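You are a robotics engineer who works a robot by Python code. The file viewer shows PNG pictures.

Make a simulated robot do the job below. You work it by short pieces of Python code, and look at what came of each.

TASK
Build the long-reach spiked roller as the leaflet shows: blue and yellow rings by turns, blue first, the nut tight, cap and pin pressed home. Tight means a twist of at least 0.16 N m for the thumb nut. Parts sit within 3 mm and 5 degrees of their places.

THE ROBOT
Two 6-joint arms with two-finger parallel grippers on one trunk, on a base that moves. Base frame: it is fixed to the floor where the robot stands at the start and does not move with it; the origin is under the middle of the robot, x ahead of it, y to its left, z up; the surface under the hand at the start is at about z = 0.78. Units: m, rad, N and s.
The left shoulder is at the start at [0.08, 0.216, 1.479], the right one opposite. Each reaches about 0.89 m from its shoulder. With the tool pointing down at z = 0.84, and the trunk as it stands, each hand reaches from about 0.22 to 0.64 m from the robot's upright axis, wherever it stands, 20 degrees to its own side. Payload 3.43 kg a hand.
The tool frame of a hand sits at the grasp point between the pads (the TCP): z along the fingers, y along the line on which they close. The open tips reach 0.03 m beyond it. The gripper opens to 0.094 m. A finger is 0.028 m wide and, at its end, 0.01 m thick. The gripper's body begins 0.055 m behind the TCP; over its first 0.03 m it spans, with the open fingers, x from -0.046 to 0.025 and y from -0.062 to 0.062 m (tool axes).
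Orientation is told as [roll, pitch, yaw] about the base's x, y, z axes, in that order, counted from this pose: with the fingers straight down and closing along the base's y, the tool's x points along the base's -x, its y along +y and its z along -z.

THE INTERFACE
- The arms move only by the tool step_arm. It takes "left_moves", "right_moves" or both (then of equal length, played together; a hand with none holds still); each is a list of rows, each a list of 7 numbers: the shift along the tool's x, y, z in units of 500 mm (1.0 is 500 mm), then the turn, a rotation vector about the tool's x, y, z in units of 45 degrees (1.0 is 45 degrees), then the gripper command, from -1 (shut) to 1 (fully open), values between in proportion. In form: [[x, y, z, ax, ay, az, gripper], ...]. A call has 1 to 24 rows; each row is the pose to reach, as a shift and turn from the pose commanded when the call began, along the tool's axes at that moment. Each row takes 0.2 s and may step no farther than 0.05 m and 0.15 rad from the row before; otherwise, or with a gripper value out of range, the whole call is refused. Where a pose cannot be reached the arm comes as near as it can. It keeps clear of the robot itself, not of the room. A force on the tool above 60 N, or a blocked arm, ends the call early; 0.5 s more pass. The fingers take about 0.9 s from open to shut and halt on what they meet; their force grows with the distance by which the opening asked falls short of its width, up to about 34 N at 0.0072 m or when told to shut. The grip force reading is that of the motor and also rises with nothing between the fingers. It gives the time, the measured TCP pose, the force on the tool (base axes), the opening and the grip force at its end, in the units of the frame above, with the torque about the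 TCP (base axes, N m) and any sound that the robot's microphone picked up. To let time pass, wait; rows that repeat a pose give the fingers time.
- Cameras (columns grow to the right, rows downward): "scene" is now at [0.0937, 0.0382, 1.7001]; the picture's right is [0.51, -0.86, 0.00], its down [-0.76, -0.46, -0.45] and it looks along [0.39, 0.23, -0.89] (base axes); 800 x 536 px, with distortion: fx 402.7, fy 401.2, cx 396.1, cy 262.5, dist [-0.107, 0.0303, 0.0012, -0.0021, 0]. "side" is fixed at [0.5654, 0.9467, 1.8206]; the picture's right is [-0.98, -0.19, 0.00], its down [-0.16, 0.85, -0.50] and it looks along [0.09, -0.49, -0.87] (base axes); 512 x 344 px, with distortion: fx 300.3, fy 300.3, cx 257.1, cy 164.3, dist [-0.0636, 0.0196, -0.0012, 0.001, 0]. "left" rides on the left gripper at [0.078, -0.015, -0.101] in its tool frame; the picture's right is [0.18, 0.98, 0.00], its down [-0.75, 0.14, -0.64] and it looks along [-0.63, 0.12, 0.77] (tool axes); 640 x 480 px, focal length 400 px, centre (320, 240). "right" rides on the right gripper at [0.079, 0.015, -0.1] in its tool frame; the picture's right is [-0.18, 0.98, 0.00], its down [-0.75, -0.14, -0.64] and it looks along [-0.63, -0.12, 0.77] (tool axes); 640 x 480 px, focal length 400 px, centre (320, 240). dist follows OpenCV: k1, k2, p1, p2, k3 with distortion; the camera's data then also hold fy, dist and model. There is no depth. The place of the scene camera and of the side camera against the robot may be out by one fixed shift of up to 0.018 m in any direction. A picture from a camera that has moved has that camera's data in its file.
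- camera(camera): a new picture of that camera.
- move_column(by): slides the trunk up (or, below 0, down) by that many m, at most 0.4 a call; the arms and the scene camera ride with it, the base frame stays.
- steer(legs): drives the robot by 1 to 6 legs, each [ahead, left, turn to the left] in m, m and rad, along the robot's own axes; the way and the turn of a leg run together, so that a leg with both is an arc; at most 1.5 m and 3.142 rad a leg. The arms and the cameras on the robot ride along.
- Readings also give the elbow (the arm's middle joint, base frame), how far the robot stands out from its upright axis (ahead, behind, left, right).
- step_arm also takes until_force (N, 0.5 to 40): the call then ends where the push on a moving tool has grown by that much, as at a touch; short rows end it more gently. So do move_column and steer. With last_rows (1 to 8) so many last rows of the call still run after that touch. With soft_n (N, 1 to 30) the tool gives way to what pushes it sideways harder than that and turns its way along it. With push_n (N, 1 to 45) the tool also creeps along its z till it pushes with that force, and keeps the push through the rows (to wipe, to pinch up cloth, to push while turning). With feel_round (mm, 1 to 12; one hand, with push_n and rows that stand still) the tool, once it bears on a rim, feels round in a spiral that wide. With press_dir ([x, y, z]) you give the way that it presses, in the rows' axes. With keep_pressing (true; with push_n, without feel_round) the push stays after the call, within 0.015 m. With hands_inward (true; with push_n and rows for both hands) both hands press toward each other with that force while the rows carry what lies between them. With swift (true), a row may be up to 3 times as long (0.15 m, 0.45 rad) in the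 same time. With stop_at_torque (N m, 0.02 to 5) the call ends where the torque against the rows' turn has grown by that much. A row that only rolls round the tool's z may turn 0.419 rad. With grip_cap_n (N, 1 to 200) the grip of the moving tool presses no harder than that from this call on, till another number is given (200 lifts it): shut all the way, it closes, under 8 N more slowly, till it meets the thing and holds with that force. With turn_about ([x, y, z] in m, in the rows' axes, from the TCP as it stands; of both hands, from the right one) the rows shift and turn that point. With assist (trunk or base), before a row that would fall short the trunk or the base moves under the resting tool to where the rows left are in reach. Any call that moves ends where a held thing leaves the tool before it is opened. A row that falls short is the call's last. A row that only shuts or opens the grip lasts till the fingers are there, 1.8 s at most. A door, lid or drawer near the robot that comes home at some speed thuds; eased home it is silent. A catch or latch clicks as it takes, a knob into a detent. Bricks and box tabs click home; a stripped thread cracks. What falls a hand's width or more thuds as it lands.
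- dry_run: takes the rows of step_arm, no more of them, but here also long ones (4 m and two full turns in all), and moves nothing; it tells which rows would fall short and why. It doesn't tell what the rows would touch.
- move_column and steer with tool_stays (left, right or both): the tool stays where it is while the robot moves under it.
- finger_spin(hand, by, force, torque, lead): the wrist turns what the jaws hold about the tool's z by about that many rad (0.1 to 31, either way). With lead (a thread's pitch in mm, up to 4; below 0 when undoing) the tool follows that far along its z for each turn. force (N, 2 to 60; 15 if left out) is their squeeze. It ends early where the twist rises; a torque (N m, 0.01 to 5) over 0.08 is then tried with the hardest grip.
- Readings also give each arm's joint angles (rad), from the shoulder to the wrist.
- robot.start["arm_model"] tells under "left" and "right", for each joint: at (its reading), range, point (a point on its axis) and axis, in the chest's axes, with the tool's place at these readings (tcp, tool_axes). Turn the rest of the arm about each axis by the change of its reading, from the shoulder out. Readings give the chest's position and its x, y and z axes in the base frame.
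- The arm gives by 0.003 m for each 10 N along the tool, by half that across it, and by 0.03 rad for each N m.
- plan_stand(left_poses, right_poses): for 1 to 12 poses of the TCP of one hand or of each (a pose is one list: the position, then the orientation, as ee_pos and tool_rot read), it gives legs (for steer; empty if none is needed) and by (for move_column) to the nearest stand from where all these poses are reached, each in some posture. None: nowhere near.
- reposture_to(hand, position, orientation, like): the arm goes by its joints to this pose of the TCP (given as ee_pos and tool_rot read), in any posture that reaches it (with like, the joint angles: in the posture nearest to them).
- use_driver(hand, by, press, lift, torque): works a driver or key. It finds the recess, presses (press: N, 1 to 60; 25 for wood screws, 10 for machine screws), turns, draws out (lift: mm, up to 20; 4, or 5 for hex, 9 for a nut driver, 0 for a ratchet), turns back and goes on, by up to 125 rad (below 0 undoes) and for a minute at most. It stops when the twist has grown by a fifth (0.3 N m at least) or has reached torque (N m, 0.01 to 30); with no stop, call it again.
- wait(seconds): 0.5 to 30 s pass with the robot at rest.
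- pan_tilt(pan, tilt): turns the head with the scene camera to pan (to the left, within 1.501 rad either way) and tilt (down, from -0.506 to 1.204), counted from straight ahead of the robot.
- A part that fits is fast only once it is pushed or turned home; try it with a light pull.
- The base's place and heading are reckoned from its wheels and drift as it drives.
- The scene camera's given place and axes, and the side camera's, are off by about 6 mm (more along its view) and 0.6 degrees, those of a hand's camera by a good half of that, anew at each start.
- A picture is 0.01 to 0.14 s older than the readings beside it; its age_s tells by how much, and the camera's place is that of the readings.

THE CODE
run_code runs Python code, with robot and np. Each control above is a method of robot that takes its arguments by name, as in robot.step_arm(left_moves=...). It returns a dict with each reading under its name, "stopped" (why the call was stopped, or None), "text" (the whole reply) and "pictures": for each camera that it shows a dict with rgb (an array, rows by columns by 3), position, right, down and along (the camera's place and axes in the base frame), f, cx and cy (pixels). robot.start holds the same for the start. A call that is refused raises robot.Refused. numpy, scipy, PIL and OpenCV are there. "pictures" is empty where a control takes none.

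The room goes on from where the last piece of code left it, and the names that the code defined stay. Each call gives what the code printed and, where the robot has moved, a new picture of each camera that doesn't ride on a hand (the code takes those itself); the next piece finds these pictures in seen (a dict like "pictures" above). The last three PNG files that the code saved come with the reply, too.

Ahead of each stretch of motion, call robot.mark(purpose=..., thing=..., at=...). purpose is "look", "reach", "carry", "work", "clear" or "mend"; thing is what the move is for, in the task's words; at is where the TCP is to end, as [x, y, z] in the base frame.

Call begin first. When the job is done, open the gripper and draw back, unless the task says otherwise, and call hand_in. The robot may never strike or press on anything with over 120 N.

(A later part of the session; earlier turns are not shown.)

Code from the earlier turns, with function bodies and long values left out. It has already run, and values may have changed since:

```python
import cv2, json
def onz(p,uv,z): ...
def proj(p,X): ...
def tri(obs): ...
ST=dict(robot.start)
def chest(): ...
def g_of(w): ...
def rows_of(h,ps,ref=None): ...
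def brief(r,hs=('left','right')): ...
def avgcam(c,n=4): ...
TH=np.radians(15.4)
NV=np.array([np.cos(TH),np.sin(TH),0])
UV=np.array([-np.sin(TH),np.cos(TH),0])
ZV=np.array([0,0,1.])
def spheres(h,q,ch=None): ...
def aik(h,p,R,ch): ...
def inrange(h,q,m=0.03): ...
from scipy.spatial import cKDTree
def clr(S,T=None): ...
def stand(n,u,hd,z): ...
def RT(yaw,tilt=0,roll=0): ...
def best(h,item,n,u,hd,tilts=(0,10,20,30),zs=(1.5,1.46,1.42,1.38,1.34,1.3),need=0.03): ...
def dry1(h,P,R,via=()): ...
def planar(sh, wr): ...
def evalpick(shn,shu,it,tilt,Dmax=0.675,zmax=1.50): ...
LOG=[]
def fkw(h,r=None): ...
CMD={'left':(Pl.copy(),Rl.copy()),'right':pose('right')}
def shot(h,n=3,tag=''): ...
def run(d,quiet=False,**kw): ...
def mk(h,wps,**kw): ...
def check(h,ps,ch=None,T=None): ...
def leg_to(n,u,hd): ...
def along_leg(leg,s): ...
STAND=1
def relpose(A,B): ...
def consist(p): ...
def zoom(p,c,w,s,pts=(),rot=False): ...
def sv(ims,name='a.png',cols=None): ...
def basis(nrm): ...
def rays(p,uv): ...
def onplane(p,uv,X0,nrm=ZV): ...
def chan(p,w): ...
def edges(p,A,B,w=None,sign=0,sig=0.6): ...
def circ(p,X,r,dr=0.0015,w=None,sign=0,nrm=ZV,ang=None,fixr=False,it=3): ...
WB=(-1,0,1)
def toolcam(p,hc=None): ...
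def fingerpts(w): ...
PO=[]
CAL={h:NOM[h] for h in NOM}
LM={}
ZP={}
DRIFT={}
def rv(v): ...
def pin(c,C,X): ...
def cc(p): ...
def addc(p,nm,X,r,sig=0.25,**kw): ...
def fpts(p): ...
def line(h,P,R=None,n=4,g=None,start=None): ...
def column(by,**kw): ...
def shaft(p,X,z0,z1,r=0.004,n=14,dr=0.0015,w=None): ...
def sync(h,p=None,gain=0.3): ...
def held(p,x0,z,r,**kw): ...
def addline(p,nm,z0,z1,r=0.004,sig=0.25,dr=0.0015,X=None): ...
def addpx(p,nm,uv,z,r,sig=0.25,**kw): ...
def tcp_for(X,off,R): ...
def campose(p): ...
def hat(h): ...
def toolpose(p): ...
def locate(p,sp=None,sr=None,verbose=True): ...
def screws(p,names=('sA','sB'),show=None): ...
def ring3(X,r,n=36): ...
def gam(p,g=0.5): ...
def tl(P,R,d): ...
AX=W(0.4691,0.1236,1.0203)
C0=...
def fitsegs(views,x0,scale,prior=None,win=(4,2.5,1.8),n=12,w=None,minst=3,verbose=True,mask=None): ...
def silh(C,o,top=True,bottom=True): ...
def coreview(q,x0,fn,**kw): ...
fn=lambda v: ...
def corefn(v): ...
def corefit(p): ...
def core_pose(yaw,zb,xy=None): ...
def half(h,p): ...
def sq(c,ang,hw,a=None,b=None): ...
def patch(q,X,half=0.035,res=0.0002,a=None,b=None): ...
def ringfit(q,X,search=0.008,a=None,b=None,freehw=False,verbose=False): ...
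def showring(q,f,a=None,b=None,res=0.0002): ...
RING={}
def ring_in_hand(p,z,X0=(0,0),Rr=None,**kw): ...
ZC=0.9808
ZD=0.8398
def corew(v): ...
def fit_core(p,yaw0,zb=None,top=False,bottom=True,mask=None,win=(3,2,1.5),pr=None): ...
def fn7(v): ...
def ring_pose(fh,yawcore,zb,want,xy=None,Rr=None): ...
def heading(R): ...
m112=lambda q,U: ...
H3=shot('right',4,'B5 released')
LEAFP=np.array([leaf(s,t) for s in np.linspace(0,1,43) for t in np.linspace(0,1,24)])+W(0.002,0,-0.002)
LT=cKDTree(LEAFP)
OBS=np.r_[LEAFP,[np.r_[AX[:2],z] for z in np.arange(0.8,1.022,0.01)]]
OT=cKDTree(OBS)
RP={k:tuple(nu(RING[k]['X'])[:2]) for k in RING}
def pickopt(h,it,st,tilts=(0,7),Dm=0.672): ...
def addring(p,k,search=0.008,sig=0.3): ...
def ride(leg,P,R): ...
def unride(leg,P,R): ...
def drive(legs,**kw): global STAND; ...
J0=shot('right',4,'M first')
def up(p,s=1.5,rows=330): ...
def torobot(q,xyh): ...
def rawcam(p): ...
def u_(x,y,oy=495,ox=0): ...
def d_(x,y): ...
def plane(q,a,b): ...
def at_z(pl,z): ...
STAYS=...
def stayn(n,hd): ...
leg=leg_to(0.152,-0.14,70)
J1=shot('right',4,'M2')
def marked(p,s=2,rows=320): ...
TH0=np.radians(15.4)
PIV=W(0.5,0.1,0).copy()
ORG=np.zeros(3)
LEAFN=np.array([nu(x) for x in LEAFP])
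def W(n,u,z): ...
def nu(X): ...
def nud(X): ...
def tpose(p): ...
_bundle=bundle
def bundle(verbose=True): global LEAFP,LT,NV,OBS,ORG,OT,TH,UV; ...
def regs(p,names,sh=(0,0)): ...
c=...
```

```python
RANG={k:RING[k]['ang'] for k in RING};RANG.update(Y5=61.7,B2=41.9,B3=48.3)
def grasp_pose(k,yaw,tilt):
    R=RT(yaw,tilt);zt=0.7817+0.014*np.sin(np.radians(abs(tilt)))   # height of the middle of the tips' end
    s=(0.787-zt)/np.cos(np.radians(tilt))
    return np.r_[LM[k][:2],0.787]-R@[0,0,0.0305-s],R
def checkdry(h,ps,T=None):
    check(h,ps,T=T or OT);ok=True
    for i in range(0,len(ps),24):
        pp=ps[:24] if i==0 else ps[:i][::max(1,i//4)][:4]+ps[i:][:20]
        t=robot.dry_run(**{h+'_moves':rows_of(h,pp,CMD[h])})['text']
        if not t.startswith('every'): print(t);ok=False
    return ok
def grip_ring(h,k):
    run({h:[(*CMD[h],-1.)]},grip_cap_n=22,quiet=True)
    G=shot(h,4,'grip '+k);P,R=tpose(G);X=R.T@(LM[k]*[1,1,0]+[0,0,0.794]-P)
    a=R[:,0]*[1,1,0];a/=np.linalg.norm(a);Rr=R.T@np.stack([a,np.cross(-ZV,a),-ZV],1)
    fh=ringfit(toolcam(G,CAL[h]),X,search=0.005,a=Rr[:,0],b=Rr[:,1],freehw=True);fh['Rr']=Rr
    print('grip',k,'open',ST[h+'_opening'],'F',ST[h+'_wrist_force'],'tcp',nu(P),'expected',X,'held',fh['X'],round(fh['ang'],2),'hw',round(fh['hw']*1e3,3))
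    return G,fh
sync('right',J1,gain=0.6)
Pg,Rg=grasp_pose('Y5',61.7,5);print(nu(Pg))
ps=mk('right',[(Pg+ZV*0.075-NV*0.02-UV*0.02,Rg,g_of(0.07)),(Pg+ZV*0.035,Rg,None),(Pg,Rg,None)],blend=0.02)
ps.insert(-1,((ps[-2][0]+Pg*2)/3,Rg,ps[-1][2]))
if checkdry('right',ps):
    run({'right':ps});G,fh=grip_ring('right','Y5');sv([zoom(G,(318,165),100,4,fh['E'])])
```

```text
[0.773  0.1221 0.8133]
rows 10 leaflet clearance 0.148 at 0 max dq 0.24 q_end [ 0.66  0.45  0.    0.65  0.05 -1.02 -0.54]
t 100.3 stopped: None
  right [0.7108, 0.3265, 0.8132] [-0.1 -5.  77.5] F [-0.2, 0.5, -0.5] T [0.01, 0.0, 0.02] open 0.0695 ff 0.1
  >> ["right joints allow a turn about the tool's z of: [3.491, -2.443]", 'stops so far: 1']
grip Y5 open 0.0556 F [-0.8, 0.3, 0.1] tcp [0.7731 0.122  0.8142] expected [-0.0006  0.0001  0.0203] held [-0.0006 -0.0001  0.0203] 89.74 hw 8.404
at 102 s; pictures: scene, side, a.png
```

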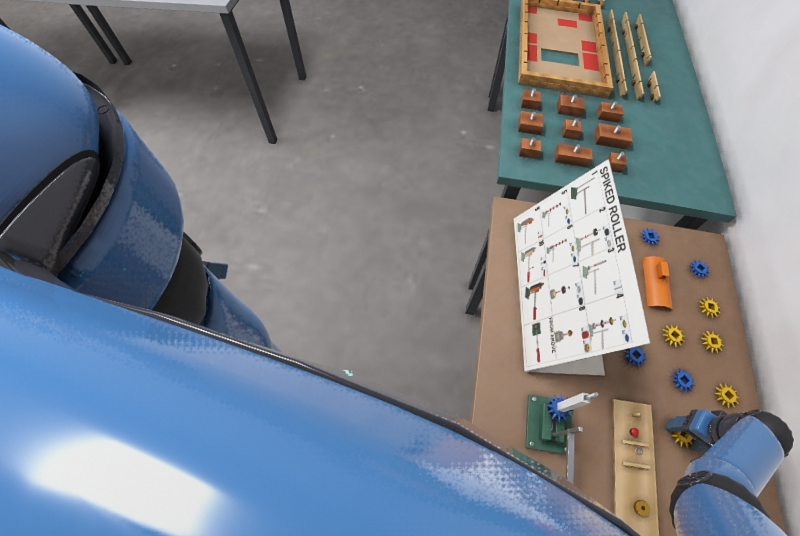

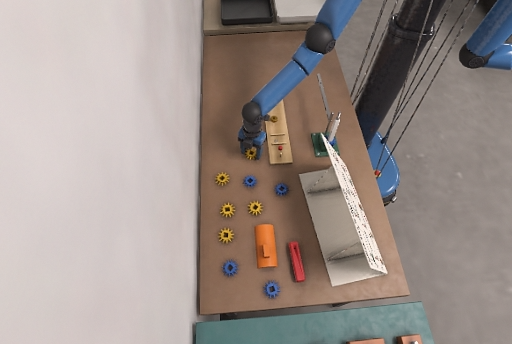

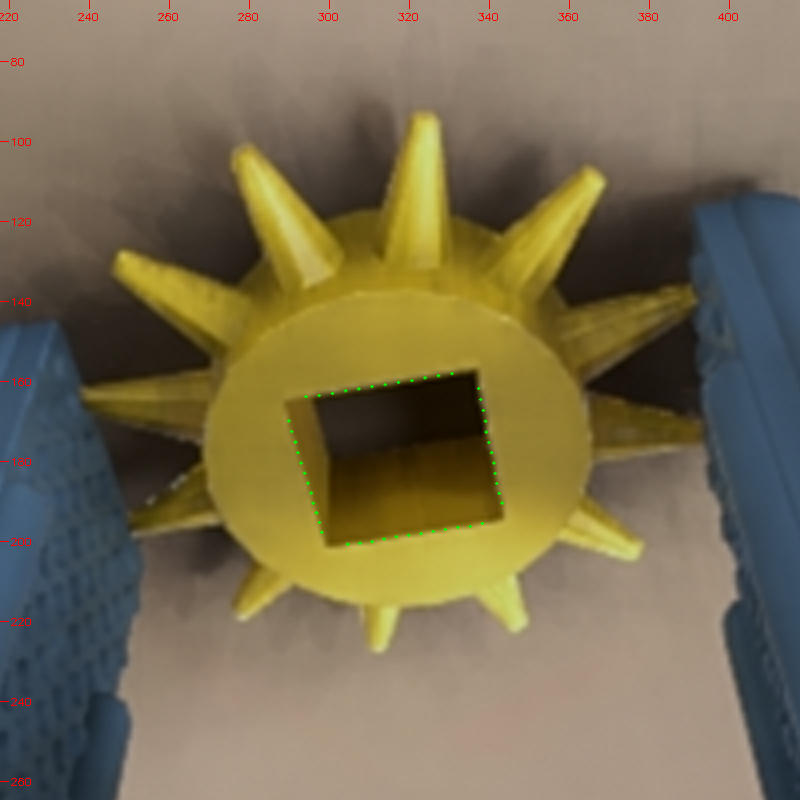

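```python
NR=1
def core_yaw(p,y0,nr,rowmax=None,show=None):
    msk=(lambda q,U:U[:,1]<rowmax) if rowmax else None
    v,Es=fit_core(p,y0,zb=ZD+0.014*nr,mask=msk)
    if show is not None: show.append(zoom(p,(318,130),110,3,Es[0]))
    return v
def rpose(fh,yc,zb,want,lean=0,xy=None):
    P,R=ring_pose(fh,yc,zb,want,xy,fh.get('Rr'))
    if lean:
        c=P+R@(fh['X']+0.014*fh.get('Rr',np.eye(3))[:,2]);Q=rv(-R[:,1]*np.radians(lean));P=c+Q@(P-c);R=Q@R
    return P,R
def thread_path(h,fh,yc,want,lean,via,frm):
    Pt,Rt=rpose(fh,yc,AX[2]+0.012,want,lean)
    ps=mk(h,list(via)+[(Pt+ZV*0.003+frm*0.035,Rt),(Pt,Rt)],blend=0.025)
    ps+=[(*rpose(fh,yc,z,want,lean*l),-1.) for z,l in((AX[2]+0.009,1),(AX[2]+0.002,0.85),(AX[2]-0.012,0.5),(AX[2]-0.028,0.15),(ZC+0.0045,0),(ZC+0.0025,0))]
    return ps
def over_core(h,fh,tag,yc):
    H=shot(h,4,tag+' over core');regs(H,('sA','sB'));locate(H,verbose=False)
    ct=circ(cc(H),LM['tip'],0.0029,dr=0.0012,ang=heading(tpose(H)[1])+np.r_[-90:90:5],fixr=True);print('  tip seen',((ct['X']-AX)*1e3).round(2),round(ct['res'],2))
    if ct['res']<0.2: PO.append((H,'tip',ct['uv'],0.3))
    locate(H)
    Rr=fh.get('Rr',np.eye(3));f2=ringfit(toolcam(H,CAL[h]),fh['X'],search=0.002,a=Rr[:,0],b=Rr[:,1]);P,R=tpose(H)
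    print('  in-hand change',((f2['X']-fh['X'])*1e3).round(2),round((f2['ang']-fh['ang']+45)%90-45,2))
    t=np.radians(fh['ang']);e=nud(R@Rr@[np.cos(t),np.sin(t),0])
    print('  ring underside - core top',(nud(P+R@(fh['X']+0.014*Rr[:,2])-np.r_[AX[:2],ZC])*1e3).round(2),'yaw',round((np.degrees(np.arctan2(e[1],e[0]))+45)%90-45,2),'lean',np.degrees(nud(-R@Rr[:,2])[:2]).round(2))
    return H,ct,f2
ims=[];v=core_yaw(H3,-1.5,1,200,ims);YC=v[2]
half('right',G);P0=CMD['right'][0]
robot.mark(purpose='carry',thing='yellow ring',at=np.r_[AX[:2],0.978].tolist())
Pt,Rt=rpose(fh,YC,AX[2]+0.012,88,5)
ps=thread_path('right',fh,YC,88,5,[(P0+ZV*0.08-NV*0.015,None),(W(0.60,0.105,1.045),Rt)],NV)
if checkdry('right',ps):
    run({'right':ps});H,ct,f2=over_core('right',fh,'Y5',YC);v=core_yaw(H,YC,NR,108,ims);ims.append(zoom(H,(318,170),110,3,list(ct['E'])+list(f2['E'])));sv(ims)
```

```text
fit [ 0.4684  0.1229 -2.1712  0.0077  0.8535  0.9808] sd [0.0002 0.0004 0.7292 0.0001 0.0013 0.001 ] med res px 0.12 n 101
rows 18 leaflet clearance 0.052 at 17 max dq 0.25 q_end [ 0.01 -0.25  0.    2.18  0.03 -1.84 -0.3 ]
t 105.6 stopped: None
  right [0.4184, 0.244, 1.0166] [  0.1  -5.3 103.2] F [0.1, -0.9, 0.4] T [-0.01, -0.01, 0.01] open 0.0556 ff 19.4
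  >> ["right joints allow a turn about the tool's z of: [3.316, -2.618]", 'stops so far: 1']
  sA (np.float64(4.59), np.float64(0.04)) [0.7 1.3]
  sB (np.float64(4.46), np.float64(0.05)) [0.6 1.5]
  tip seen [-0.21 -0.02  0.  ] 0.07
locate Y5 over core [ 0.5 -0.6 -0.2 -0.7 -0.1  0. ] res [-0.2 -0.5 -0.  -0.8 -0.4  0. ]
  in-hand change [ 0.06  0.05 -0.  ] 0.38
  ring underside - core top [ 0.52 -0.31  1.77] yaw -2.28 lean [ 0.15 -0.2 ]
fit [ 0.4686  0.1232 -1.4713  0.0079  0.8539  0.9808] sd [0.0001 0.0003 0.7201 0.0001 0.001  0.001 ] med res px 0.14 n 90
at 106 s; pictures: scene, side, a.png
```

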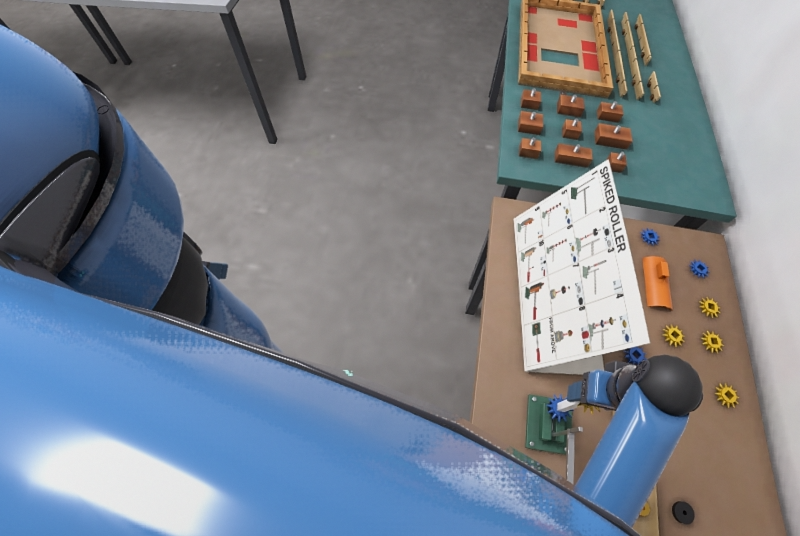

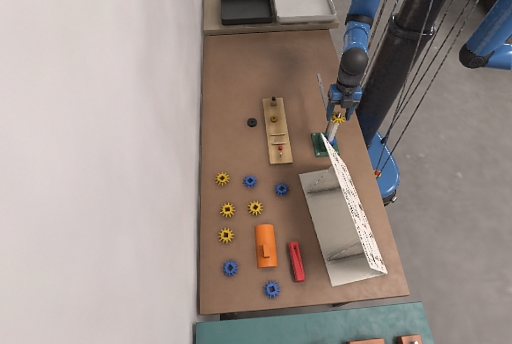

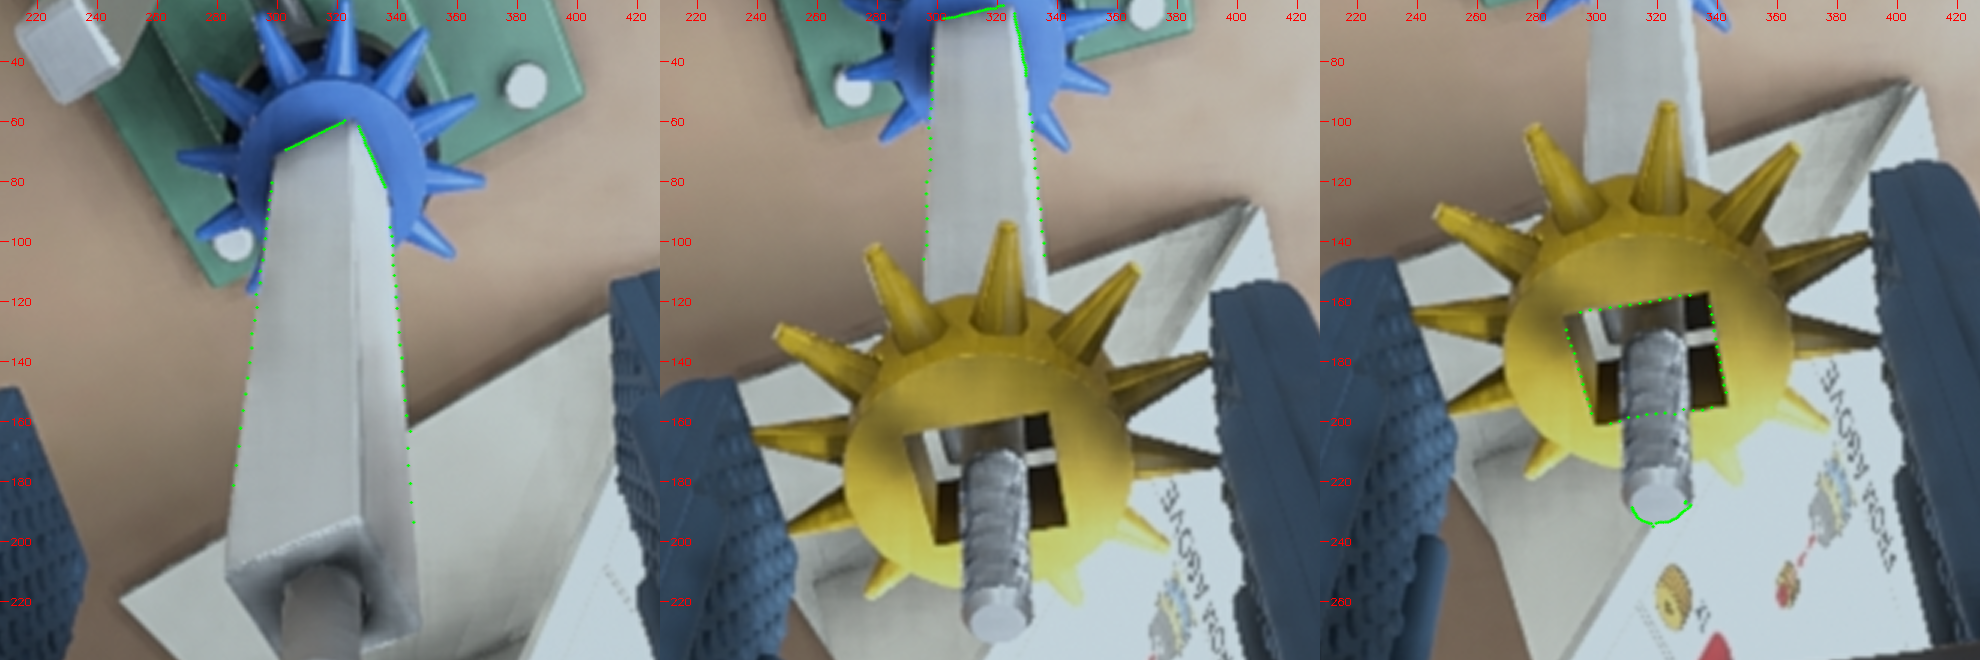

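```python
def seat_ring(h,H,fh,yc,want,xy=None,zend=None,force=5):
    global NR
    sync(h,H,gain=0.4);xy=W(0.4689,0.1234,0) if xy is None else xy
    zend=max(0.9415,ZD+0.014*NR+0.001) if zend is None else zend
    zs=[ZC+0.001,ZC-0.0005,ZC-0.002,ZC-0.004]+[z for z in np.arange(ZC-0.008,zend+0.002,-0.005)]+[zend]
    r=run({h:[(*rpose(fh,yc,z,want,0,xy),-1.) for z in zs]},until_force=force)
    return r
def release_ring(h,k):
    global NR
    robot.mark(purpose='clear',thing=('blue' if k[0]=='B' else 'yellow')+' ring',at=CMD[h][0].tolist())
    r=run({h:[(*CMD[h],g_of(0.07))]},quiet=True);NR+=1
    print('released',k,[l for l in r['text'].split('\n') if 'heard' in l]);return shot(h,4,k+' released')
YC=-1.8
r=seat_ring('right',H,fh,YC,88)
if not r['stopped']:
    K=release_ring('right','Y5');ims=[];v=core_yaw(K,YC,NR,200,ims);sv(ims)
```

```text
t 108.2 stopped: None
  right [0.4174, 0.2441, 0.9748] [  0.1  -4.8 103.9] F [0.4, -1.0, -0.3] T [-0.01, 0.01, -0.04] open 0.0556 ff 19.5
  >> ["right joints allow a turn about the tool's z of: [3.316, -2.618]", 'stops so far: 1']
released Y5 []
fit [ 0.4683  0.1232 -1.2253  0.0078  0.8677  0.9808] sd [0.0001 0.0004 0.5775 0.0001 0.0009 0.001 ] med res px 0.15 n 100
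at 109 s; pictures: scene, side, a.png
```

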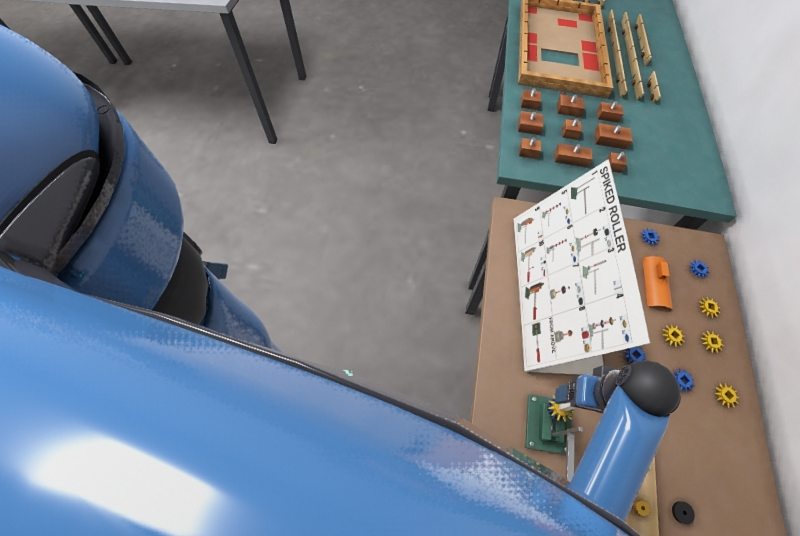

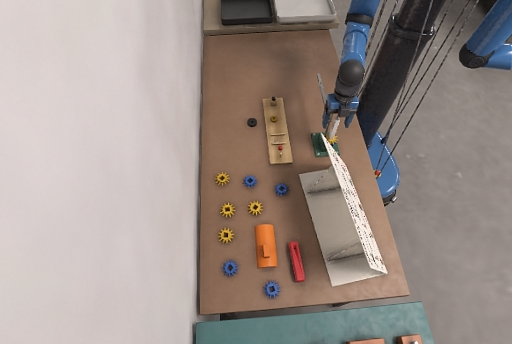

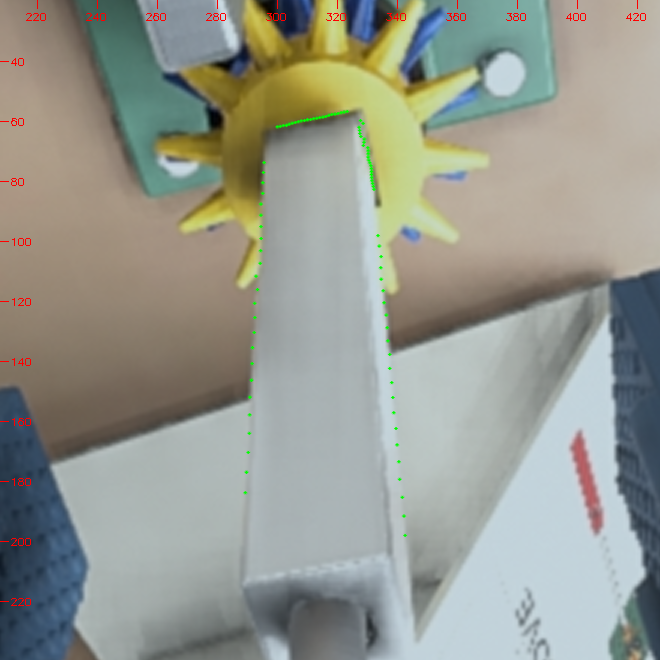

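```python
YC=-1.4
def back_off(h,d=0.036,up=0.03):
    P,R=CMD[h];a=R[:,0]*[1,1,0];a/=np.linalg.norm(a);return (P+ZV*up+a*d,R,None)
def need_trunk(h,P,R,Dm=0.67):
    c,C=chest();sh=c+C@[0.08,0.216*(1 if h=='left' else -1),0];wr=P-R@[0,0,0.205];r=np.linalg.norm((wr-sh)[:2])
    return min(0,wr[2]+np.sqrt(Dm**2-r*r)-c[2])
def fetch(h,k,yaw,tilt,via,go=True):
    Pg,Rg=grasp_pose(k,yaw,tilt);dz=need_trunk(h,Pg,Rg);dz=0 if dz>-0.003 else min(dz,-0.035);print('trunk',round(dz,3))
    if dz==0:
        ps=mk(h,list(via)+[(Pg+ZV*0.04,Rg,None),(Pg,Rg,None)],blend=0.02);ps.insert(-1,((ps[-2][0]+Pg*2)/3,Rg,ps[-1][2]))
    else:
        ps=mk(h,list(via)+([(Pg+ZV*(0.03-dz),Rg,None)] if dz>-0.06 else [])+[(Pg-ZV*dz,Rg,None)],blend=0.025)
        c,C=chest();q=aik(h,Pg,Rg,(c+ZV*dz,C));print('clearance at grasp',round(clr(spheres(h,q,(c+ZV*dz,C)),OT),3),q.round(2))
    if not checkdry(h,ps) or not go: return None
    robot.mark(purpose='reach',thing=('blue' if k[0]=='B' else 'yellow')+' ring',at=Pg.tolist())
    r=run({h:ps},quiet=True)
    if r['stopped']: brief(r);return None
    if dz:
        p=shot(h,3,'pre '+k);P,R=tpose(p);f=ringfit(cc(p),LM[k],search=0.005);e=nud(f['X']-P+(Pg-LM[k]))
        print('pre',k,nu(f['X']),round(f['ang'],1),'error',(e[:2]*1e3).round(1),'height',round((P[2]+dz-Pg[2])*1e3,1))
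        PO.append((p,k,proj(cc(p),f['X']),0.3))
        if np.linalg.norm(e[:2])>0.0035: return None
        r=column(float(dz-np.clip(P[2]+dz-Pg[2],-0.003,0.003)))
        if r['stopped']: return None
    return grip_ring(h,k)+(dz,)
half('right',K)
out=fetch('right','B2',26.9,5,[back_off('right'),(W(0.61,0.09,1.0),RT(65,5),g_of(0.07)),(W(0.74,0.2,0.95),RT(35,5),None)])
if out: G,fh,dz=out;sv([zoom(G,(318,165),100,4,fh['E'])])
```

```text
trunk -0.092
clearance at grasp 0.099 [ 0.46  0.65  0.    0.62 -0.03 -1.19  0.31]
rows 13 leaflet clearance 0.026 at 0 max dq 0.26 q_end [ 0.46  0.65  0.    0.62 -0.03 -1.19  0.31]
pre B2 [0.7857 0.2474 0.794 ] 42.0 error [-0.2  0.4] height -0.0
column None [0.1811, -0.0945, 1.4118] [-0.745, 0.095]
grip B2 open 0.0558 F [0.3, -0.4, 0.4] tcp [0.7846 0.2467 0.8134] expected [0.0002 0.0001 0.0195] held [0.0005 0.     0.0195] 74.93 hw 8.351
at 115 s; pictures: scene, side, a.png
```

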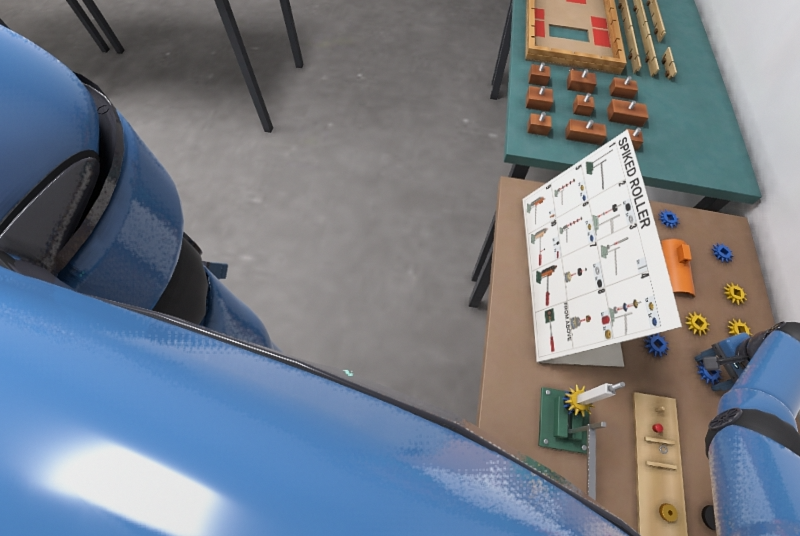

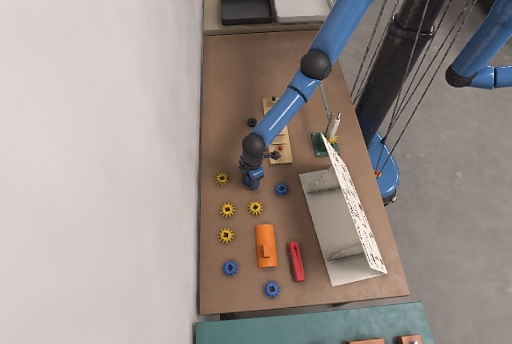

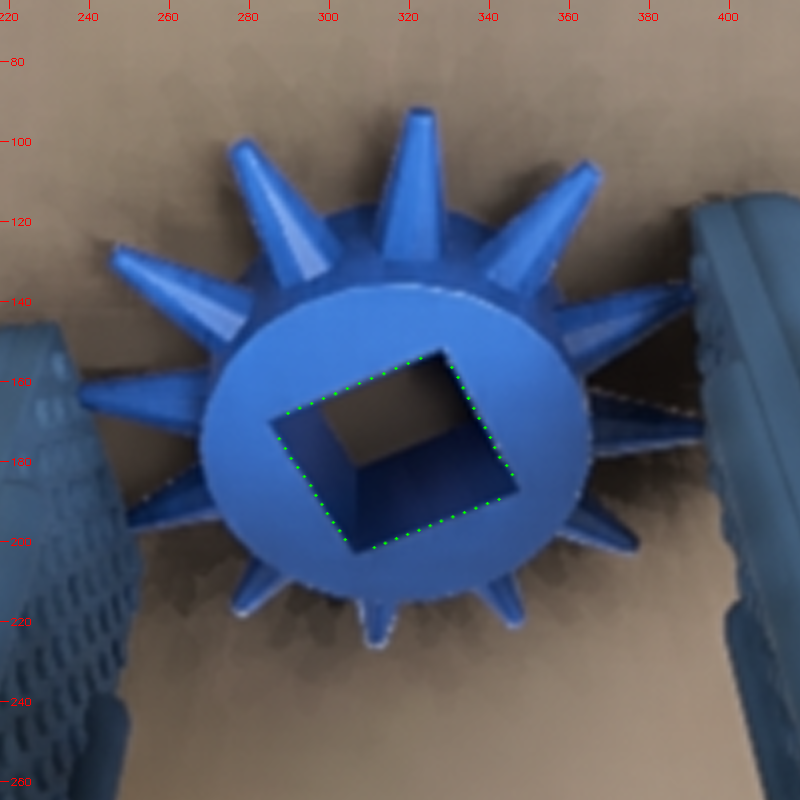

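```python
def deliver(h,k,G,fh,dz,want,via,frm,lean=5,auto=True):
    global YC
    robot.mark(purpose='carry',thing=('blue' if k[0]=='B' else 'yellow')+' ring',at=np.r_[AX[:2],0.978].tolist())
    half(h,G)
    up=ST['trunk travel left (down, up)'][1]-0.003
    if up>0.008: column(float(up))
    Pt,Rt=rpose(fh,YC,AX[2]+0.012,want,lean);print('place heading',round(heading(Rt),1))
    ps=thread_path(h,fh,YC,want,lean,via(CMD[h][0],Rt),frm)
    if not checkdry(h,ps): return
    r=run({h:ps},quiet=True)
    if r['stopped']: brief(r);return
    ims=[];H,ct,f2=over_core(h,fh,k,YC);ims.append(zoom(H,(318,140),120,3,list(ct['E'])+list(f2['E'])));sv(ims)
    P,R=tpose(H);off=P+R@(fh['X']+0.014*fh['Rr'][:,2])-AX
    ok=np.linalg.norm(off[:2])<0.0025 and np.linalg.norm(f2['X']-fh['X'])<0.0005 and ct['res']<0.2 and np.linalg.norm(ct['X']-AX)<0.0015
    globals().update(H=H,ct=ct,f2=f2)
    if not(auto and ok): print('paused');return
    r=seat_ring(h,H,fh,YC,want)
    if r['stopped']: return
    K=release_ring(h,k);globals()['K']=K
    v=core_yaw(K,YC,NR,200 if NR<6 else 215,ims);sv(ims);print('rings on',NR)
    return v
v=deliver('right','B2',G,fh,dz,73,lambda P,Rt:[(W(0.72,0.18,0.99),RT(40,6)),(W(0.60,0.11,1.05),Rt)],NV)
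```

```text
column None [0.1821, -0.0934, 1.5025] [-0.837, 0.003]
place heading 73.5
rows 19 leaflet clearance 0.051 at 18 max dq 0.29 q_end [-0.01 -0.25  0.    2.19  0.   -1.85 -0.04]
  sA (np.float64(4.25), np.float64(0.1)) [0.1 1.6]
  tip seen [-0.36 -0.12  0.  ] 0.04
locate B2 over core [ 0.2 -0.6 -0.1 -0.7  0.5 -0. ] res [ 0.5 -1.7 -0.6  0.2]
  in-hand change [ 0.03  0.07 -0.  ] 0.18
  ring underside - core top [0.19 0.49 2.64] yaw -1.29 lean [ 0.05 -0.15]
t 123.0 stopped: None
  right [0.4161, 0.2431, 0.9746] [-0.1 -5.  89.5] F [-0.1, -0.9, 0.2] T [-0.02, 0.0, 0.01] open 0.0556 ff 19.8
  >> ["right joints allow a turn about the tool's z of: [2.967, -2.967]", 'stops so far: 1']
released B2 []
fit [ 0.468   0.1237 -3.5896  0.0078  0.8819  0.9808] sd [0.0002 0.0003 0.8085 0.0001 0.0009 0.001 ] med res px 0.25 n 98
rings on 3
at 124 s; pictures: scene, side, a.png
```

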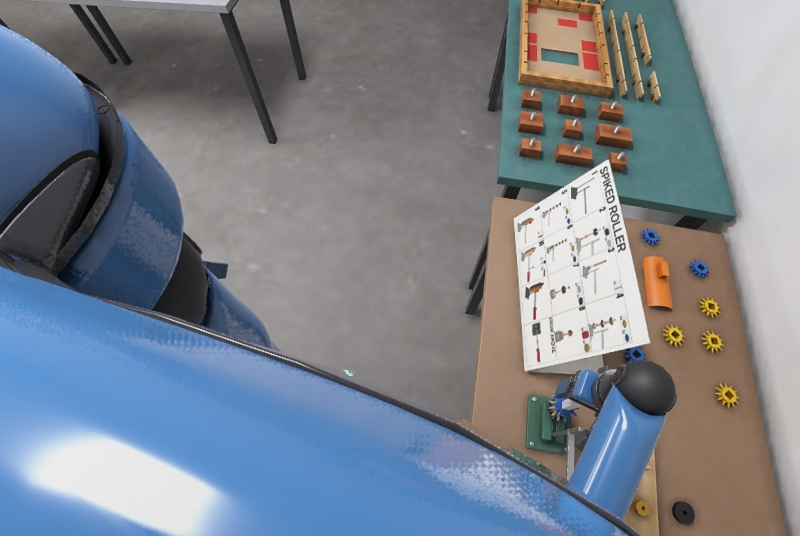

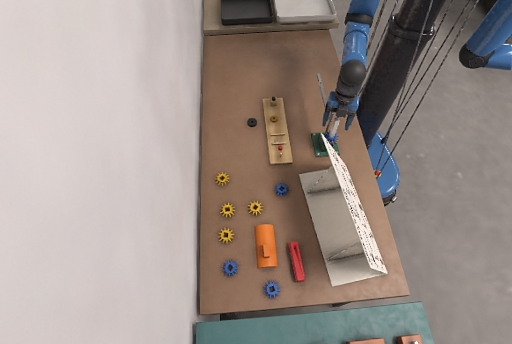

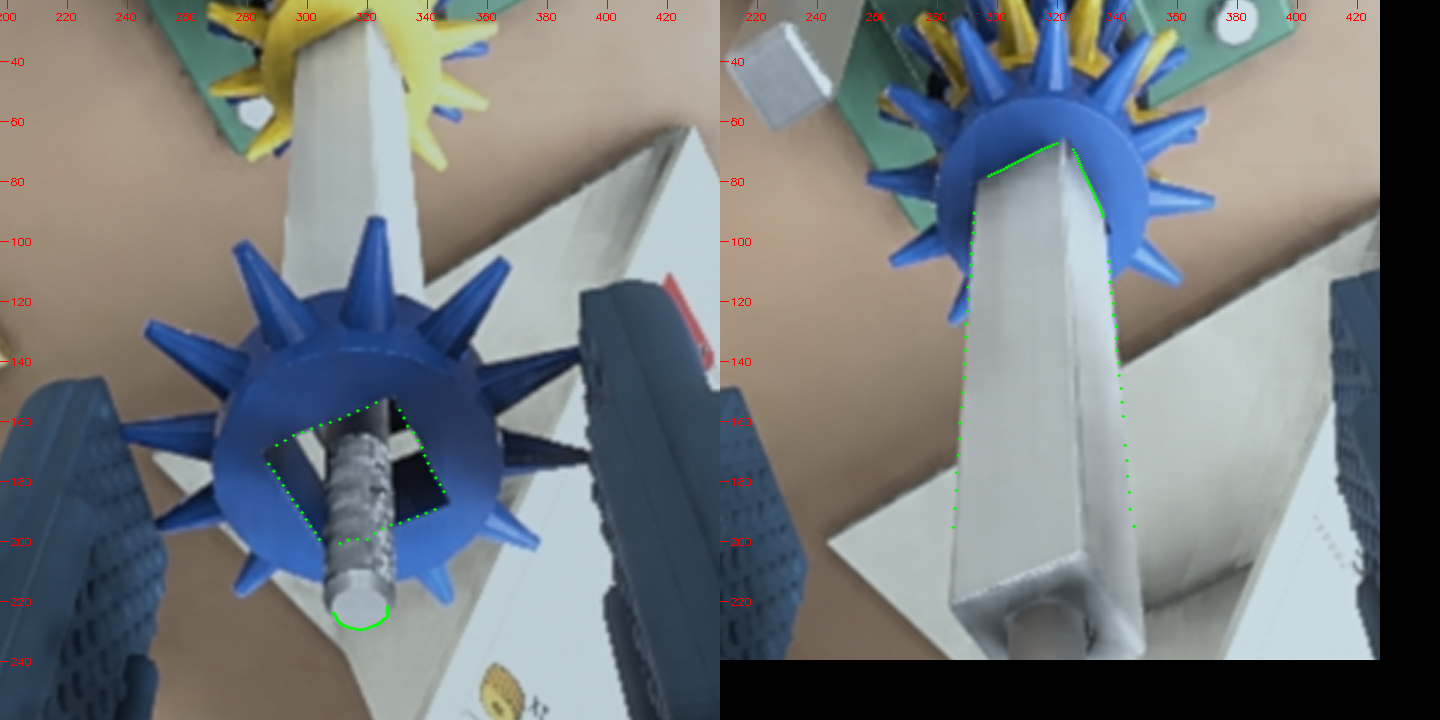

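```python
PO[:]=[o for o in PO if not(o[0] is H and o[1]=='sA')]
def regs(p,names,sh=(0,0)):
    for k in names:
        q=cc(p);uv=proj(q,LM[k])+sh
        if not(10<uv[0]<630 and 10<uv[1]<290): continue
        X=onz(q,uv,LM[k][2])
        if k[0] in 'BY':
            f=ringfit(q,X,search=0.006);u2=proj(q,f['X']);inf=(round(f['ang'],1),round(f['hw']*1e3,2));sg=0.3
        else:
            kw=dict(nut=dict(r=0.004,dr=0.002,w=(1,1,0),sign=1),blk1=dict(r=0.0041,dr=0.002,w=(1,1,1),sign=1),w1=dict(r=0.008,dr=0.002,w=WB,sign=-1)).get(k,dict(r=0.0046,dr=0.002,w=(1,0,0),sign=-1))
            c=circ(q,X,**kw);u2=c['uv'];inf=(round(c['r']*1e3,2),round(c['res'],2));sg=0.25
            if c['res']>0.12 or abs(c['r']/kw['r']-1)>0.055: print('  BAD',k,np.array(inf));continue
        PO[:]=[o for o in PO if not(o[0] is p and o[1]==k)];PO.append((p,k,u2,sg));print(' ',k,np.array(inf),(u2-uv).round(1))
YC=-1.9;RANG['Y3']=52.0
half('right',K)
out=fetch('right','Y3',52.0,5,[back_off('right'),(W(0.61,0.09,1.005),RT(65,5),g_of(0.07)),(W(0.72,0.22,1.0),RT(55,5),None)])
if out: G,fh,dz=out;sv([zoom(G,(318,165),100,4,fh['E']),marked(LOG[-2],1.5)])
```

```text
trunk -0.208
clearance at grasp 0.046 [ 0.33  0.86  0.    0.62  0.   -1.39 -0.01]
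rows 14 leaflet clearance 0.025 at 0 max dq 0.22 q_end [ 0.33  0.86  0.    0.62  0.   -1.39 -0.01]
pre Y3 [0.7737 0.3575 0.794 ] 51.9 error [-0.7  1.8] height -0.3
column None [0.1813, -0.0938, 1.2992] [-0.629, 0.211]
grip Y3 open 0.0554 F [-0.4, 0.2, 0.6] tcp [0.773  0.3536 0.8143] expected [-0.0006  0.0013  0.0205] held [-0.0012 -0.0001  0.0205] 89.81 hw 8.386
at 131 s; pictures: scene, side, a.png
```

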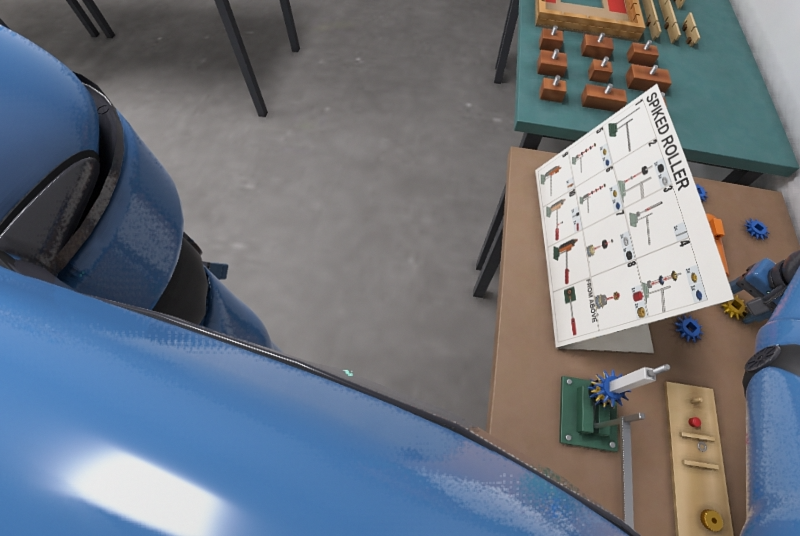

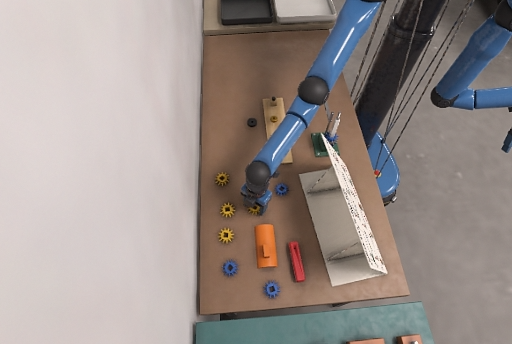

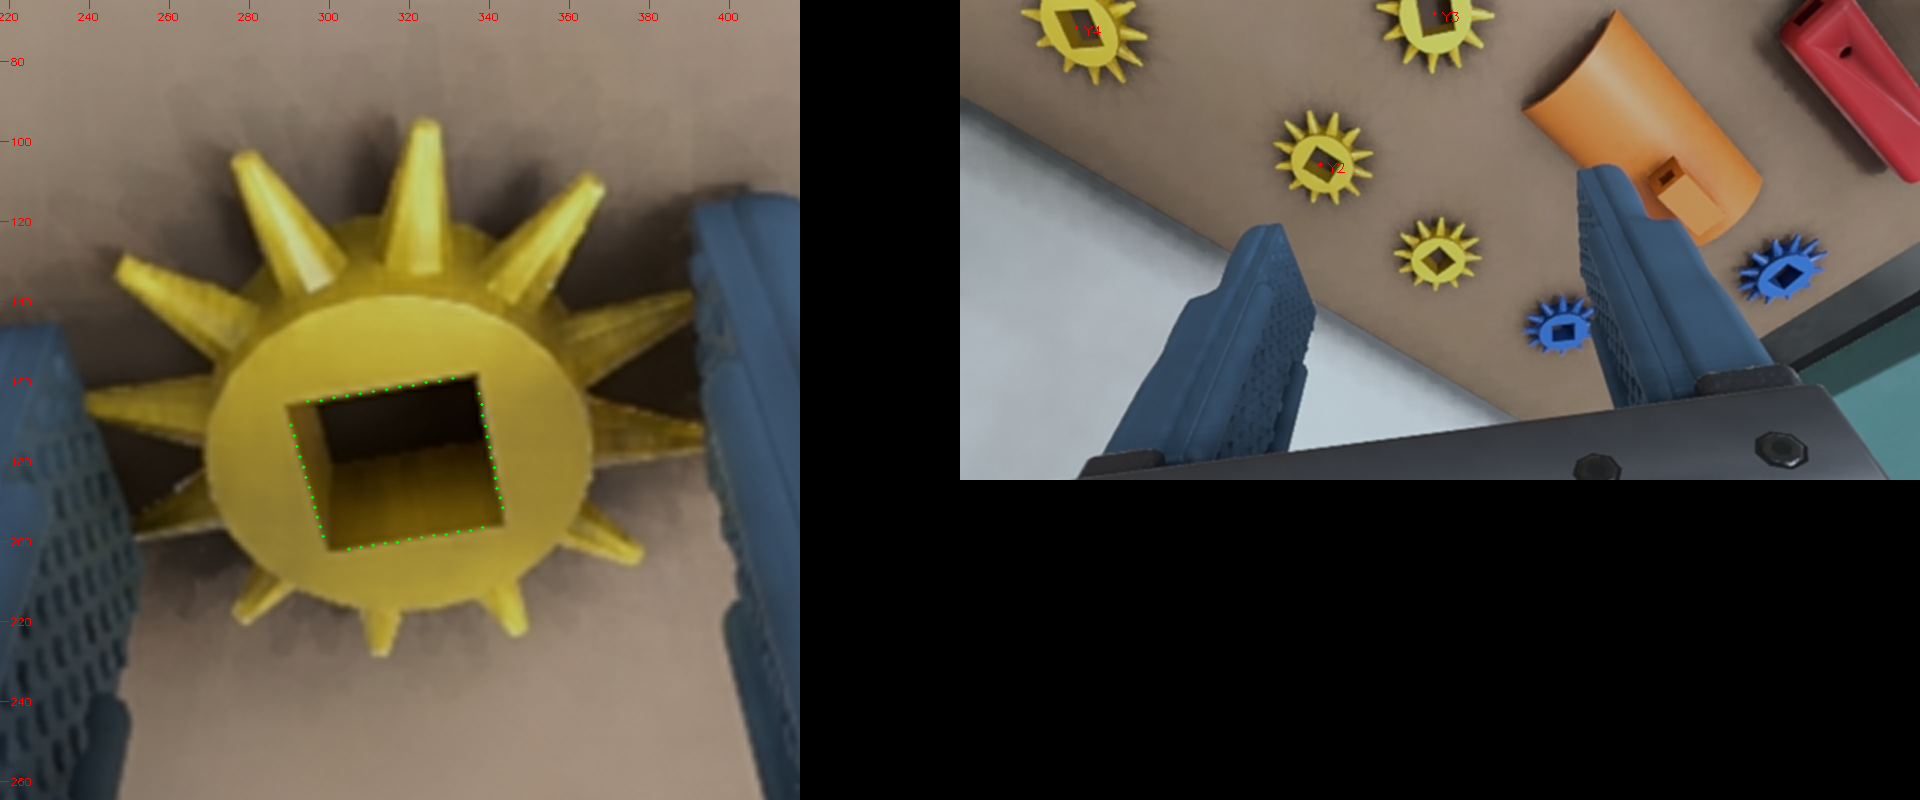

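```python
PY3=LOG[-2];SM1=seen['scene'];assert PY3['tag']=='pre Y3'
regs(PY3,('Y2','Y4'))
for k in('Y1','B1','B4'):
    f=ringfit(cc(PY3),W(*RP[k],0.794),search=0.008);LM[k]=f['X'];ZP[k]=(0.794,0.0005);RANG[k]=f['ang'];PO.append((PY3,k,proj(cc(PY3),f['X']),0.3));print(k,nu(f['X']),f['ang'],f['hw'])
v=deliver('right','Y3',G,fh,dz,88,lambda P,Rt:[(W(0.71,0.21,1.04),RT(62,6)),(W(0.60,0.11,1.055),Rt)],NV)
```

```text
Y2 [4.8  8.23] [1.2 0.8]
  Y4 [44.6  8.3] [2.2 1.3]
Y1 [0.8815 0.4529 0.794 ] 81.88991238986618 0.008130388342946401
B1 [0.8697 0.5638 0.794 ] 49.37019273359691 0.008049868551758153
B4 [0.7386 0.6394 0.794 ] 12.791762871180012 0.008099278590737696
column None [0.1814, -0.0938, 1.5062] [-0.837, 0.003]
place heading 87.9
rows 19 leaflet clearance 0.052 at 18 max dq 0.28 q_end [ 0.01 -0.25  0.    2.18  0.03 -1.85 -0.31]
  sA [4.84 0.08] [0.2 1.7]
  sB [4.51 0.06] [-0.1  2.2]
  tip seen [-0.41  0.19  0.  ] 0.08
locate Y3 over core [ 0.4 -0.9 -0.3 -0.7  0.4  0.1] res [ 0.3 -0.1  0.6 -1.2 -0.9 -0.3]
  in-hand change [-0.01  0.06  0.  ] 0.09
  ring underside - core top [-0.22 -0.6   1.79] yaw -1.73 lean [-0.06  0.05]
t 141.1 stopped: None
  right [0.4185, 0.2424, 0.9757] [ -0.2  -4.7 104. ] F [0.2, 0.0, 0.6] T [-0.04, 0.04, -0.01] open 0.0554 ff 20.1
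  >> ["right joints allow a turn about the tool's z of: [3.316, -2.618]", 'stops so far: 1']
released Y3 []
fit [ 0.4688  0.1231 -1.9695  0.0078  0.8952  0.9808] sd [0.0001 0.0007 0.5175 0.0001 0.0015 0.001 ] med res px 0.12 n 97
rings on 4
at 142 s; pictures: scene, side, a.png
```

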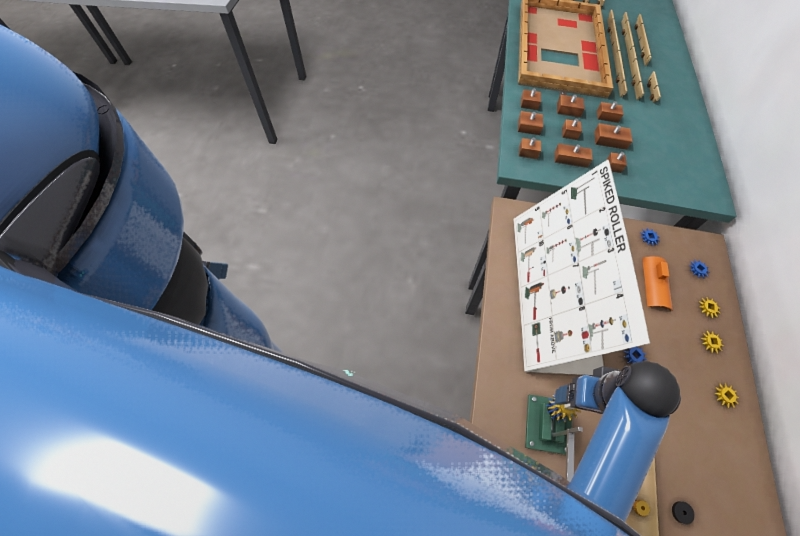

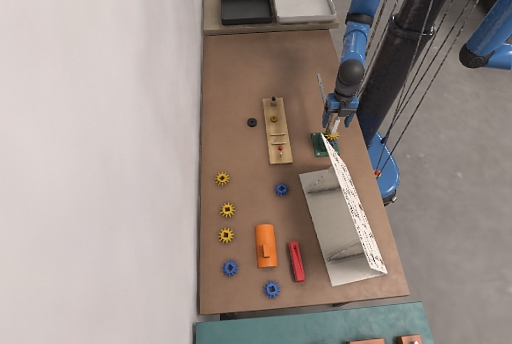

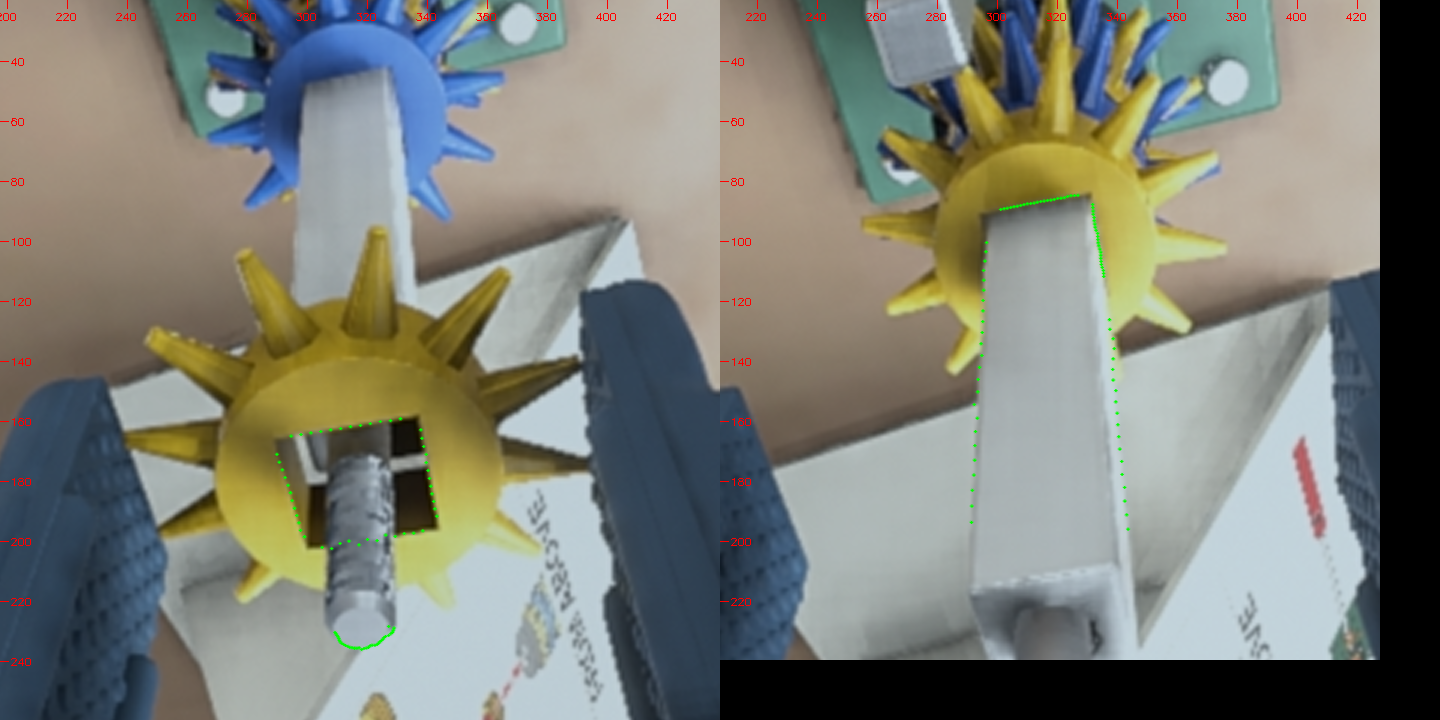

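```python
YC=-1.9
bundle(['tip','Y4','Y2','Y1','B1','B4'])
SM2=avgcam('scene',3);D3=avgcam('side',3)
sv([zoom(SM1,(733,300),15,10),zoom(SM1,(667,368),15,10),zoom(SM2,(649,343),15,10),zoom(SM1,(656,85),15,10),zoom(SM2,(608,159),15,10)])
print('corner by scene low/high + side',nu(tri([(SM1,(733,300)),(SM2,(649,343))])[0]),nu(onz(SM1,(733,300),1.05)),nu(onz(SM2,(649,343),1.05)),'tip',nu(onz(SM1,(668,367),1.0208)))
print('left corner',nu(onz(SM1,(656,85),1.05)),nu(onz(SM2,(608,159),1.05)))
f=ringfit(cc(C0),W(0.6705,0.2891,0.794));LM['B3']=f['X'];ZP['B3']=(0.794,0.0005);print(nu(f['X']),f['ang'])
for yaw in(33.3,63.3,93.3,123.3,153.3):
    for t in(0,5,8):
        P,R=grasp_pose('B3',yaw,t);dz=need_trunk('right',P,R);c,C=chest();ch=(c+ZV*dz,C);q=aik('right',P,R,ch);S=spheres('right',q,ch);d=OT.query(S[:,:3])[0]-S[:,3]
        print(yaw,t,round(dz,3),round(d.min(),3),d.argmin(),q.round(2))
```

```text
left d mm,mrad [ 1.3  2.3  0.1  1.5 -1.1 -3.7] sd [0.7 0.8 0.6 4.4 4.8 3.2]
right d mm,mrad [-3.9 -0.1 -3.  -4.  -8.4 -2.8] sd [0.3 0.2 0.4 0.7 1.  1. ]
drift [-7.8  5.6 21.  -2.5  2.8  8.2 -2.4  2.1  7.6] rms pts 0.3 fing 1.0 pose 0.56 lines [ 0.6  0.9 -0.2] tool [[-0.2, 0.0], [0.1, 0.8]]
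{'tip': [0.4691, 0.1235, 1.0209], 'Y4': [0.8922, 0.2295, 0.7938], 'Y2': [0.8746, 0.3579, 0.794], 'Y1': [0.8816, 0.4521, 0.794], 'B1': [0.8697, 0.5631, 0.794], 'B4': [0.7385, 0.6387, 0.794]}
corner by scene low/high + side [0.551  0.2255 1.0548] [0.5551 0.2284 1.05  ] [0.554  0.2273 1.05  ] tip [0.4712 0.1295 1.0208]
left corner [0.499  0.6508 1.05  ] [0.5    0.6508 1.05  ]
[0.6705 0.2887 0.794 ] 48.210770819943434
33.3 0 -0.061 0.02 13 [ 0.25  0.59  0.    0.62  0.   -1.21  0.39]
33.3 5 -0.039 0.014 14 [ 0.24  0.55  0.    0.62 -0.04 -1.09  0.42]
33.3 8 -0.027 0.01 15 [ 0.23  0.52  0.    0.62 -0.07 -1.02  0.45]
63.3 0 -0.061 0.02 13 [ 0.25  0.59  0.    0.62  0.   -1.21 -0.13]
63.3 5 -0.037 0.022 14 [ 0.26  0.54  0.    0.62  0.01 -1.08 -0.14]
63.3 8 -0.025 0.024 15 [ 0.26  0.52  0.    0.62  0.02 -1.   -0.15]
93.3 0 -0.061 0.02 13 [ 0.25  0.59  0.    0.62  0.   -1.21 -0.66]
93.3 5 -0.042 0.03 14 [ 0.28  0.55  0.    0.62  0.06 -1.11 -0.71]
93.3 8 -0.032 0.036 14 [ 0.29  0.53  0.    0.62  0.1  -1.05 -0.74]
123.3 0 -0.061 0.02 13 [ 0.25  0.59  0.    0.62  0.   -1.21 -1.18]
123.3 5 -0.052 0.035 13 [ 0.29  0.57  0.    0.62  0.09 -1.16 -1.25]
123.3 8 -0.047 0.044 14 [ 0.31  0.56  0.    0.62  0.15 -1.14 -1.3 ]
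153.3 0 -0.061 0.02 13 [ 0.25  0.59  0.    0.62  0.   -1.21 -1.7 ]
153.3 5 -0.064 0.035 13 [ 0.29  0.6   0.    0.62  0.09 -1.23 -1.77]
153.3 8 -0.067 0.044 13 [ 0.32  0.6   0.    0.62  0.14 -1.25 -1.81]
at 142 s; pictures: a.png
```

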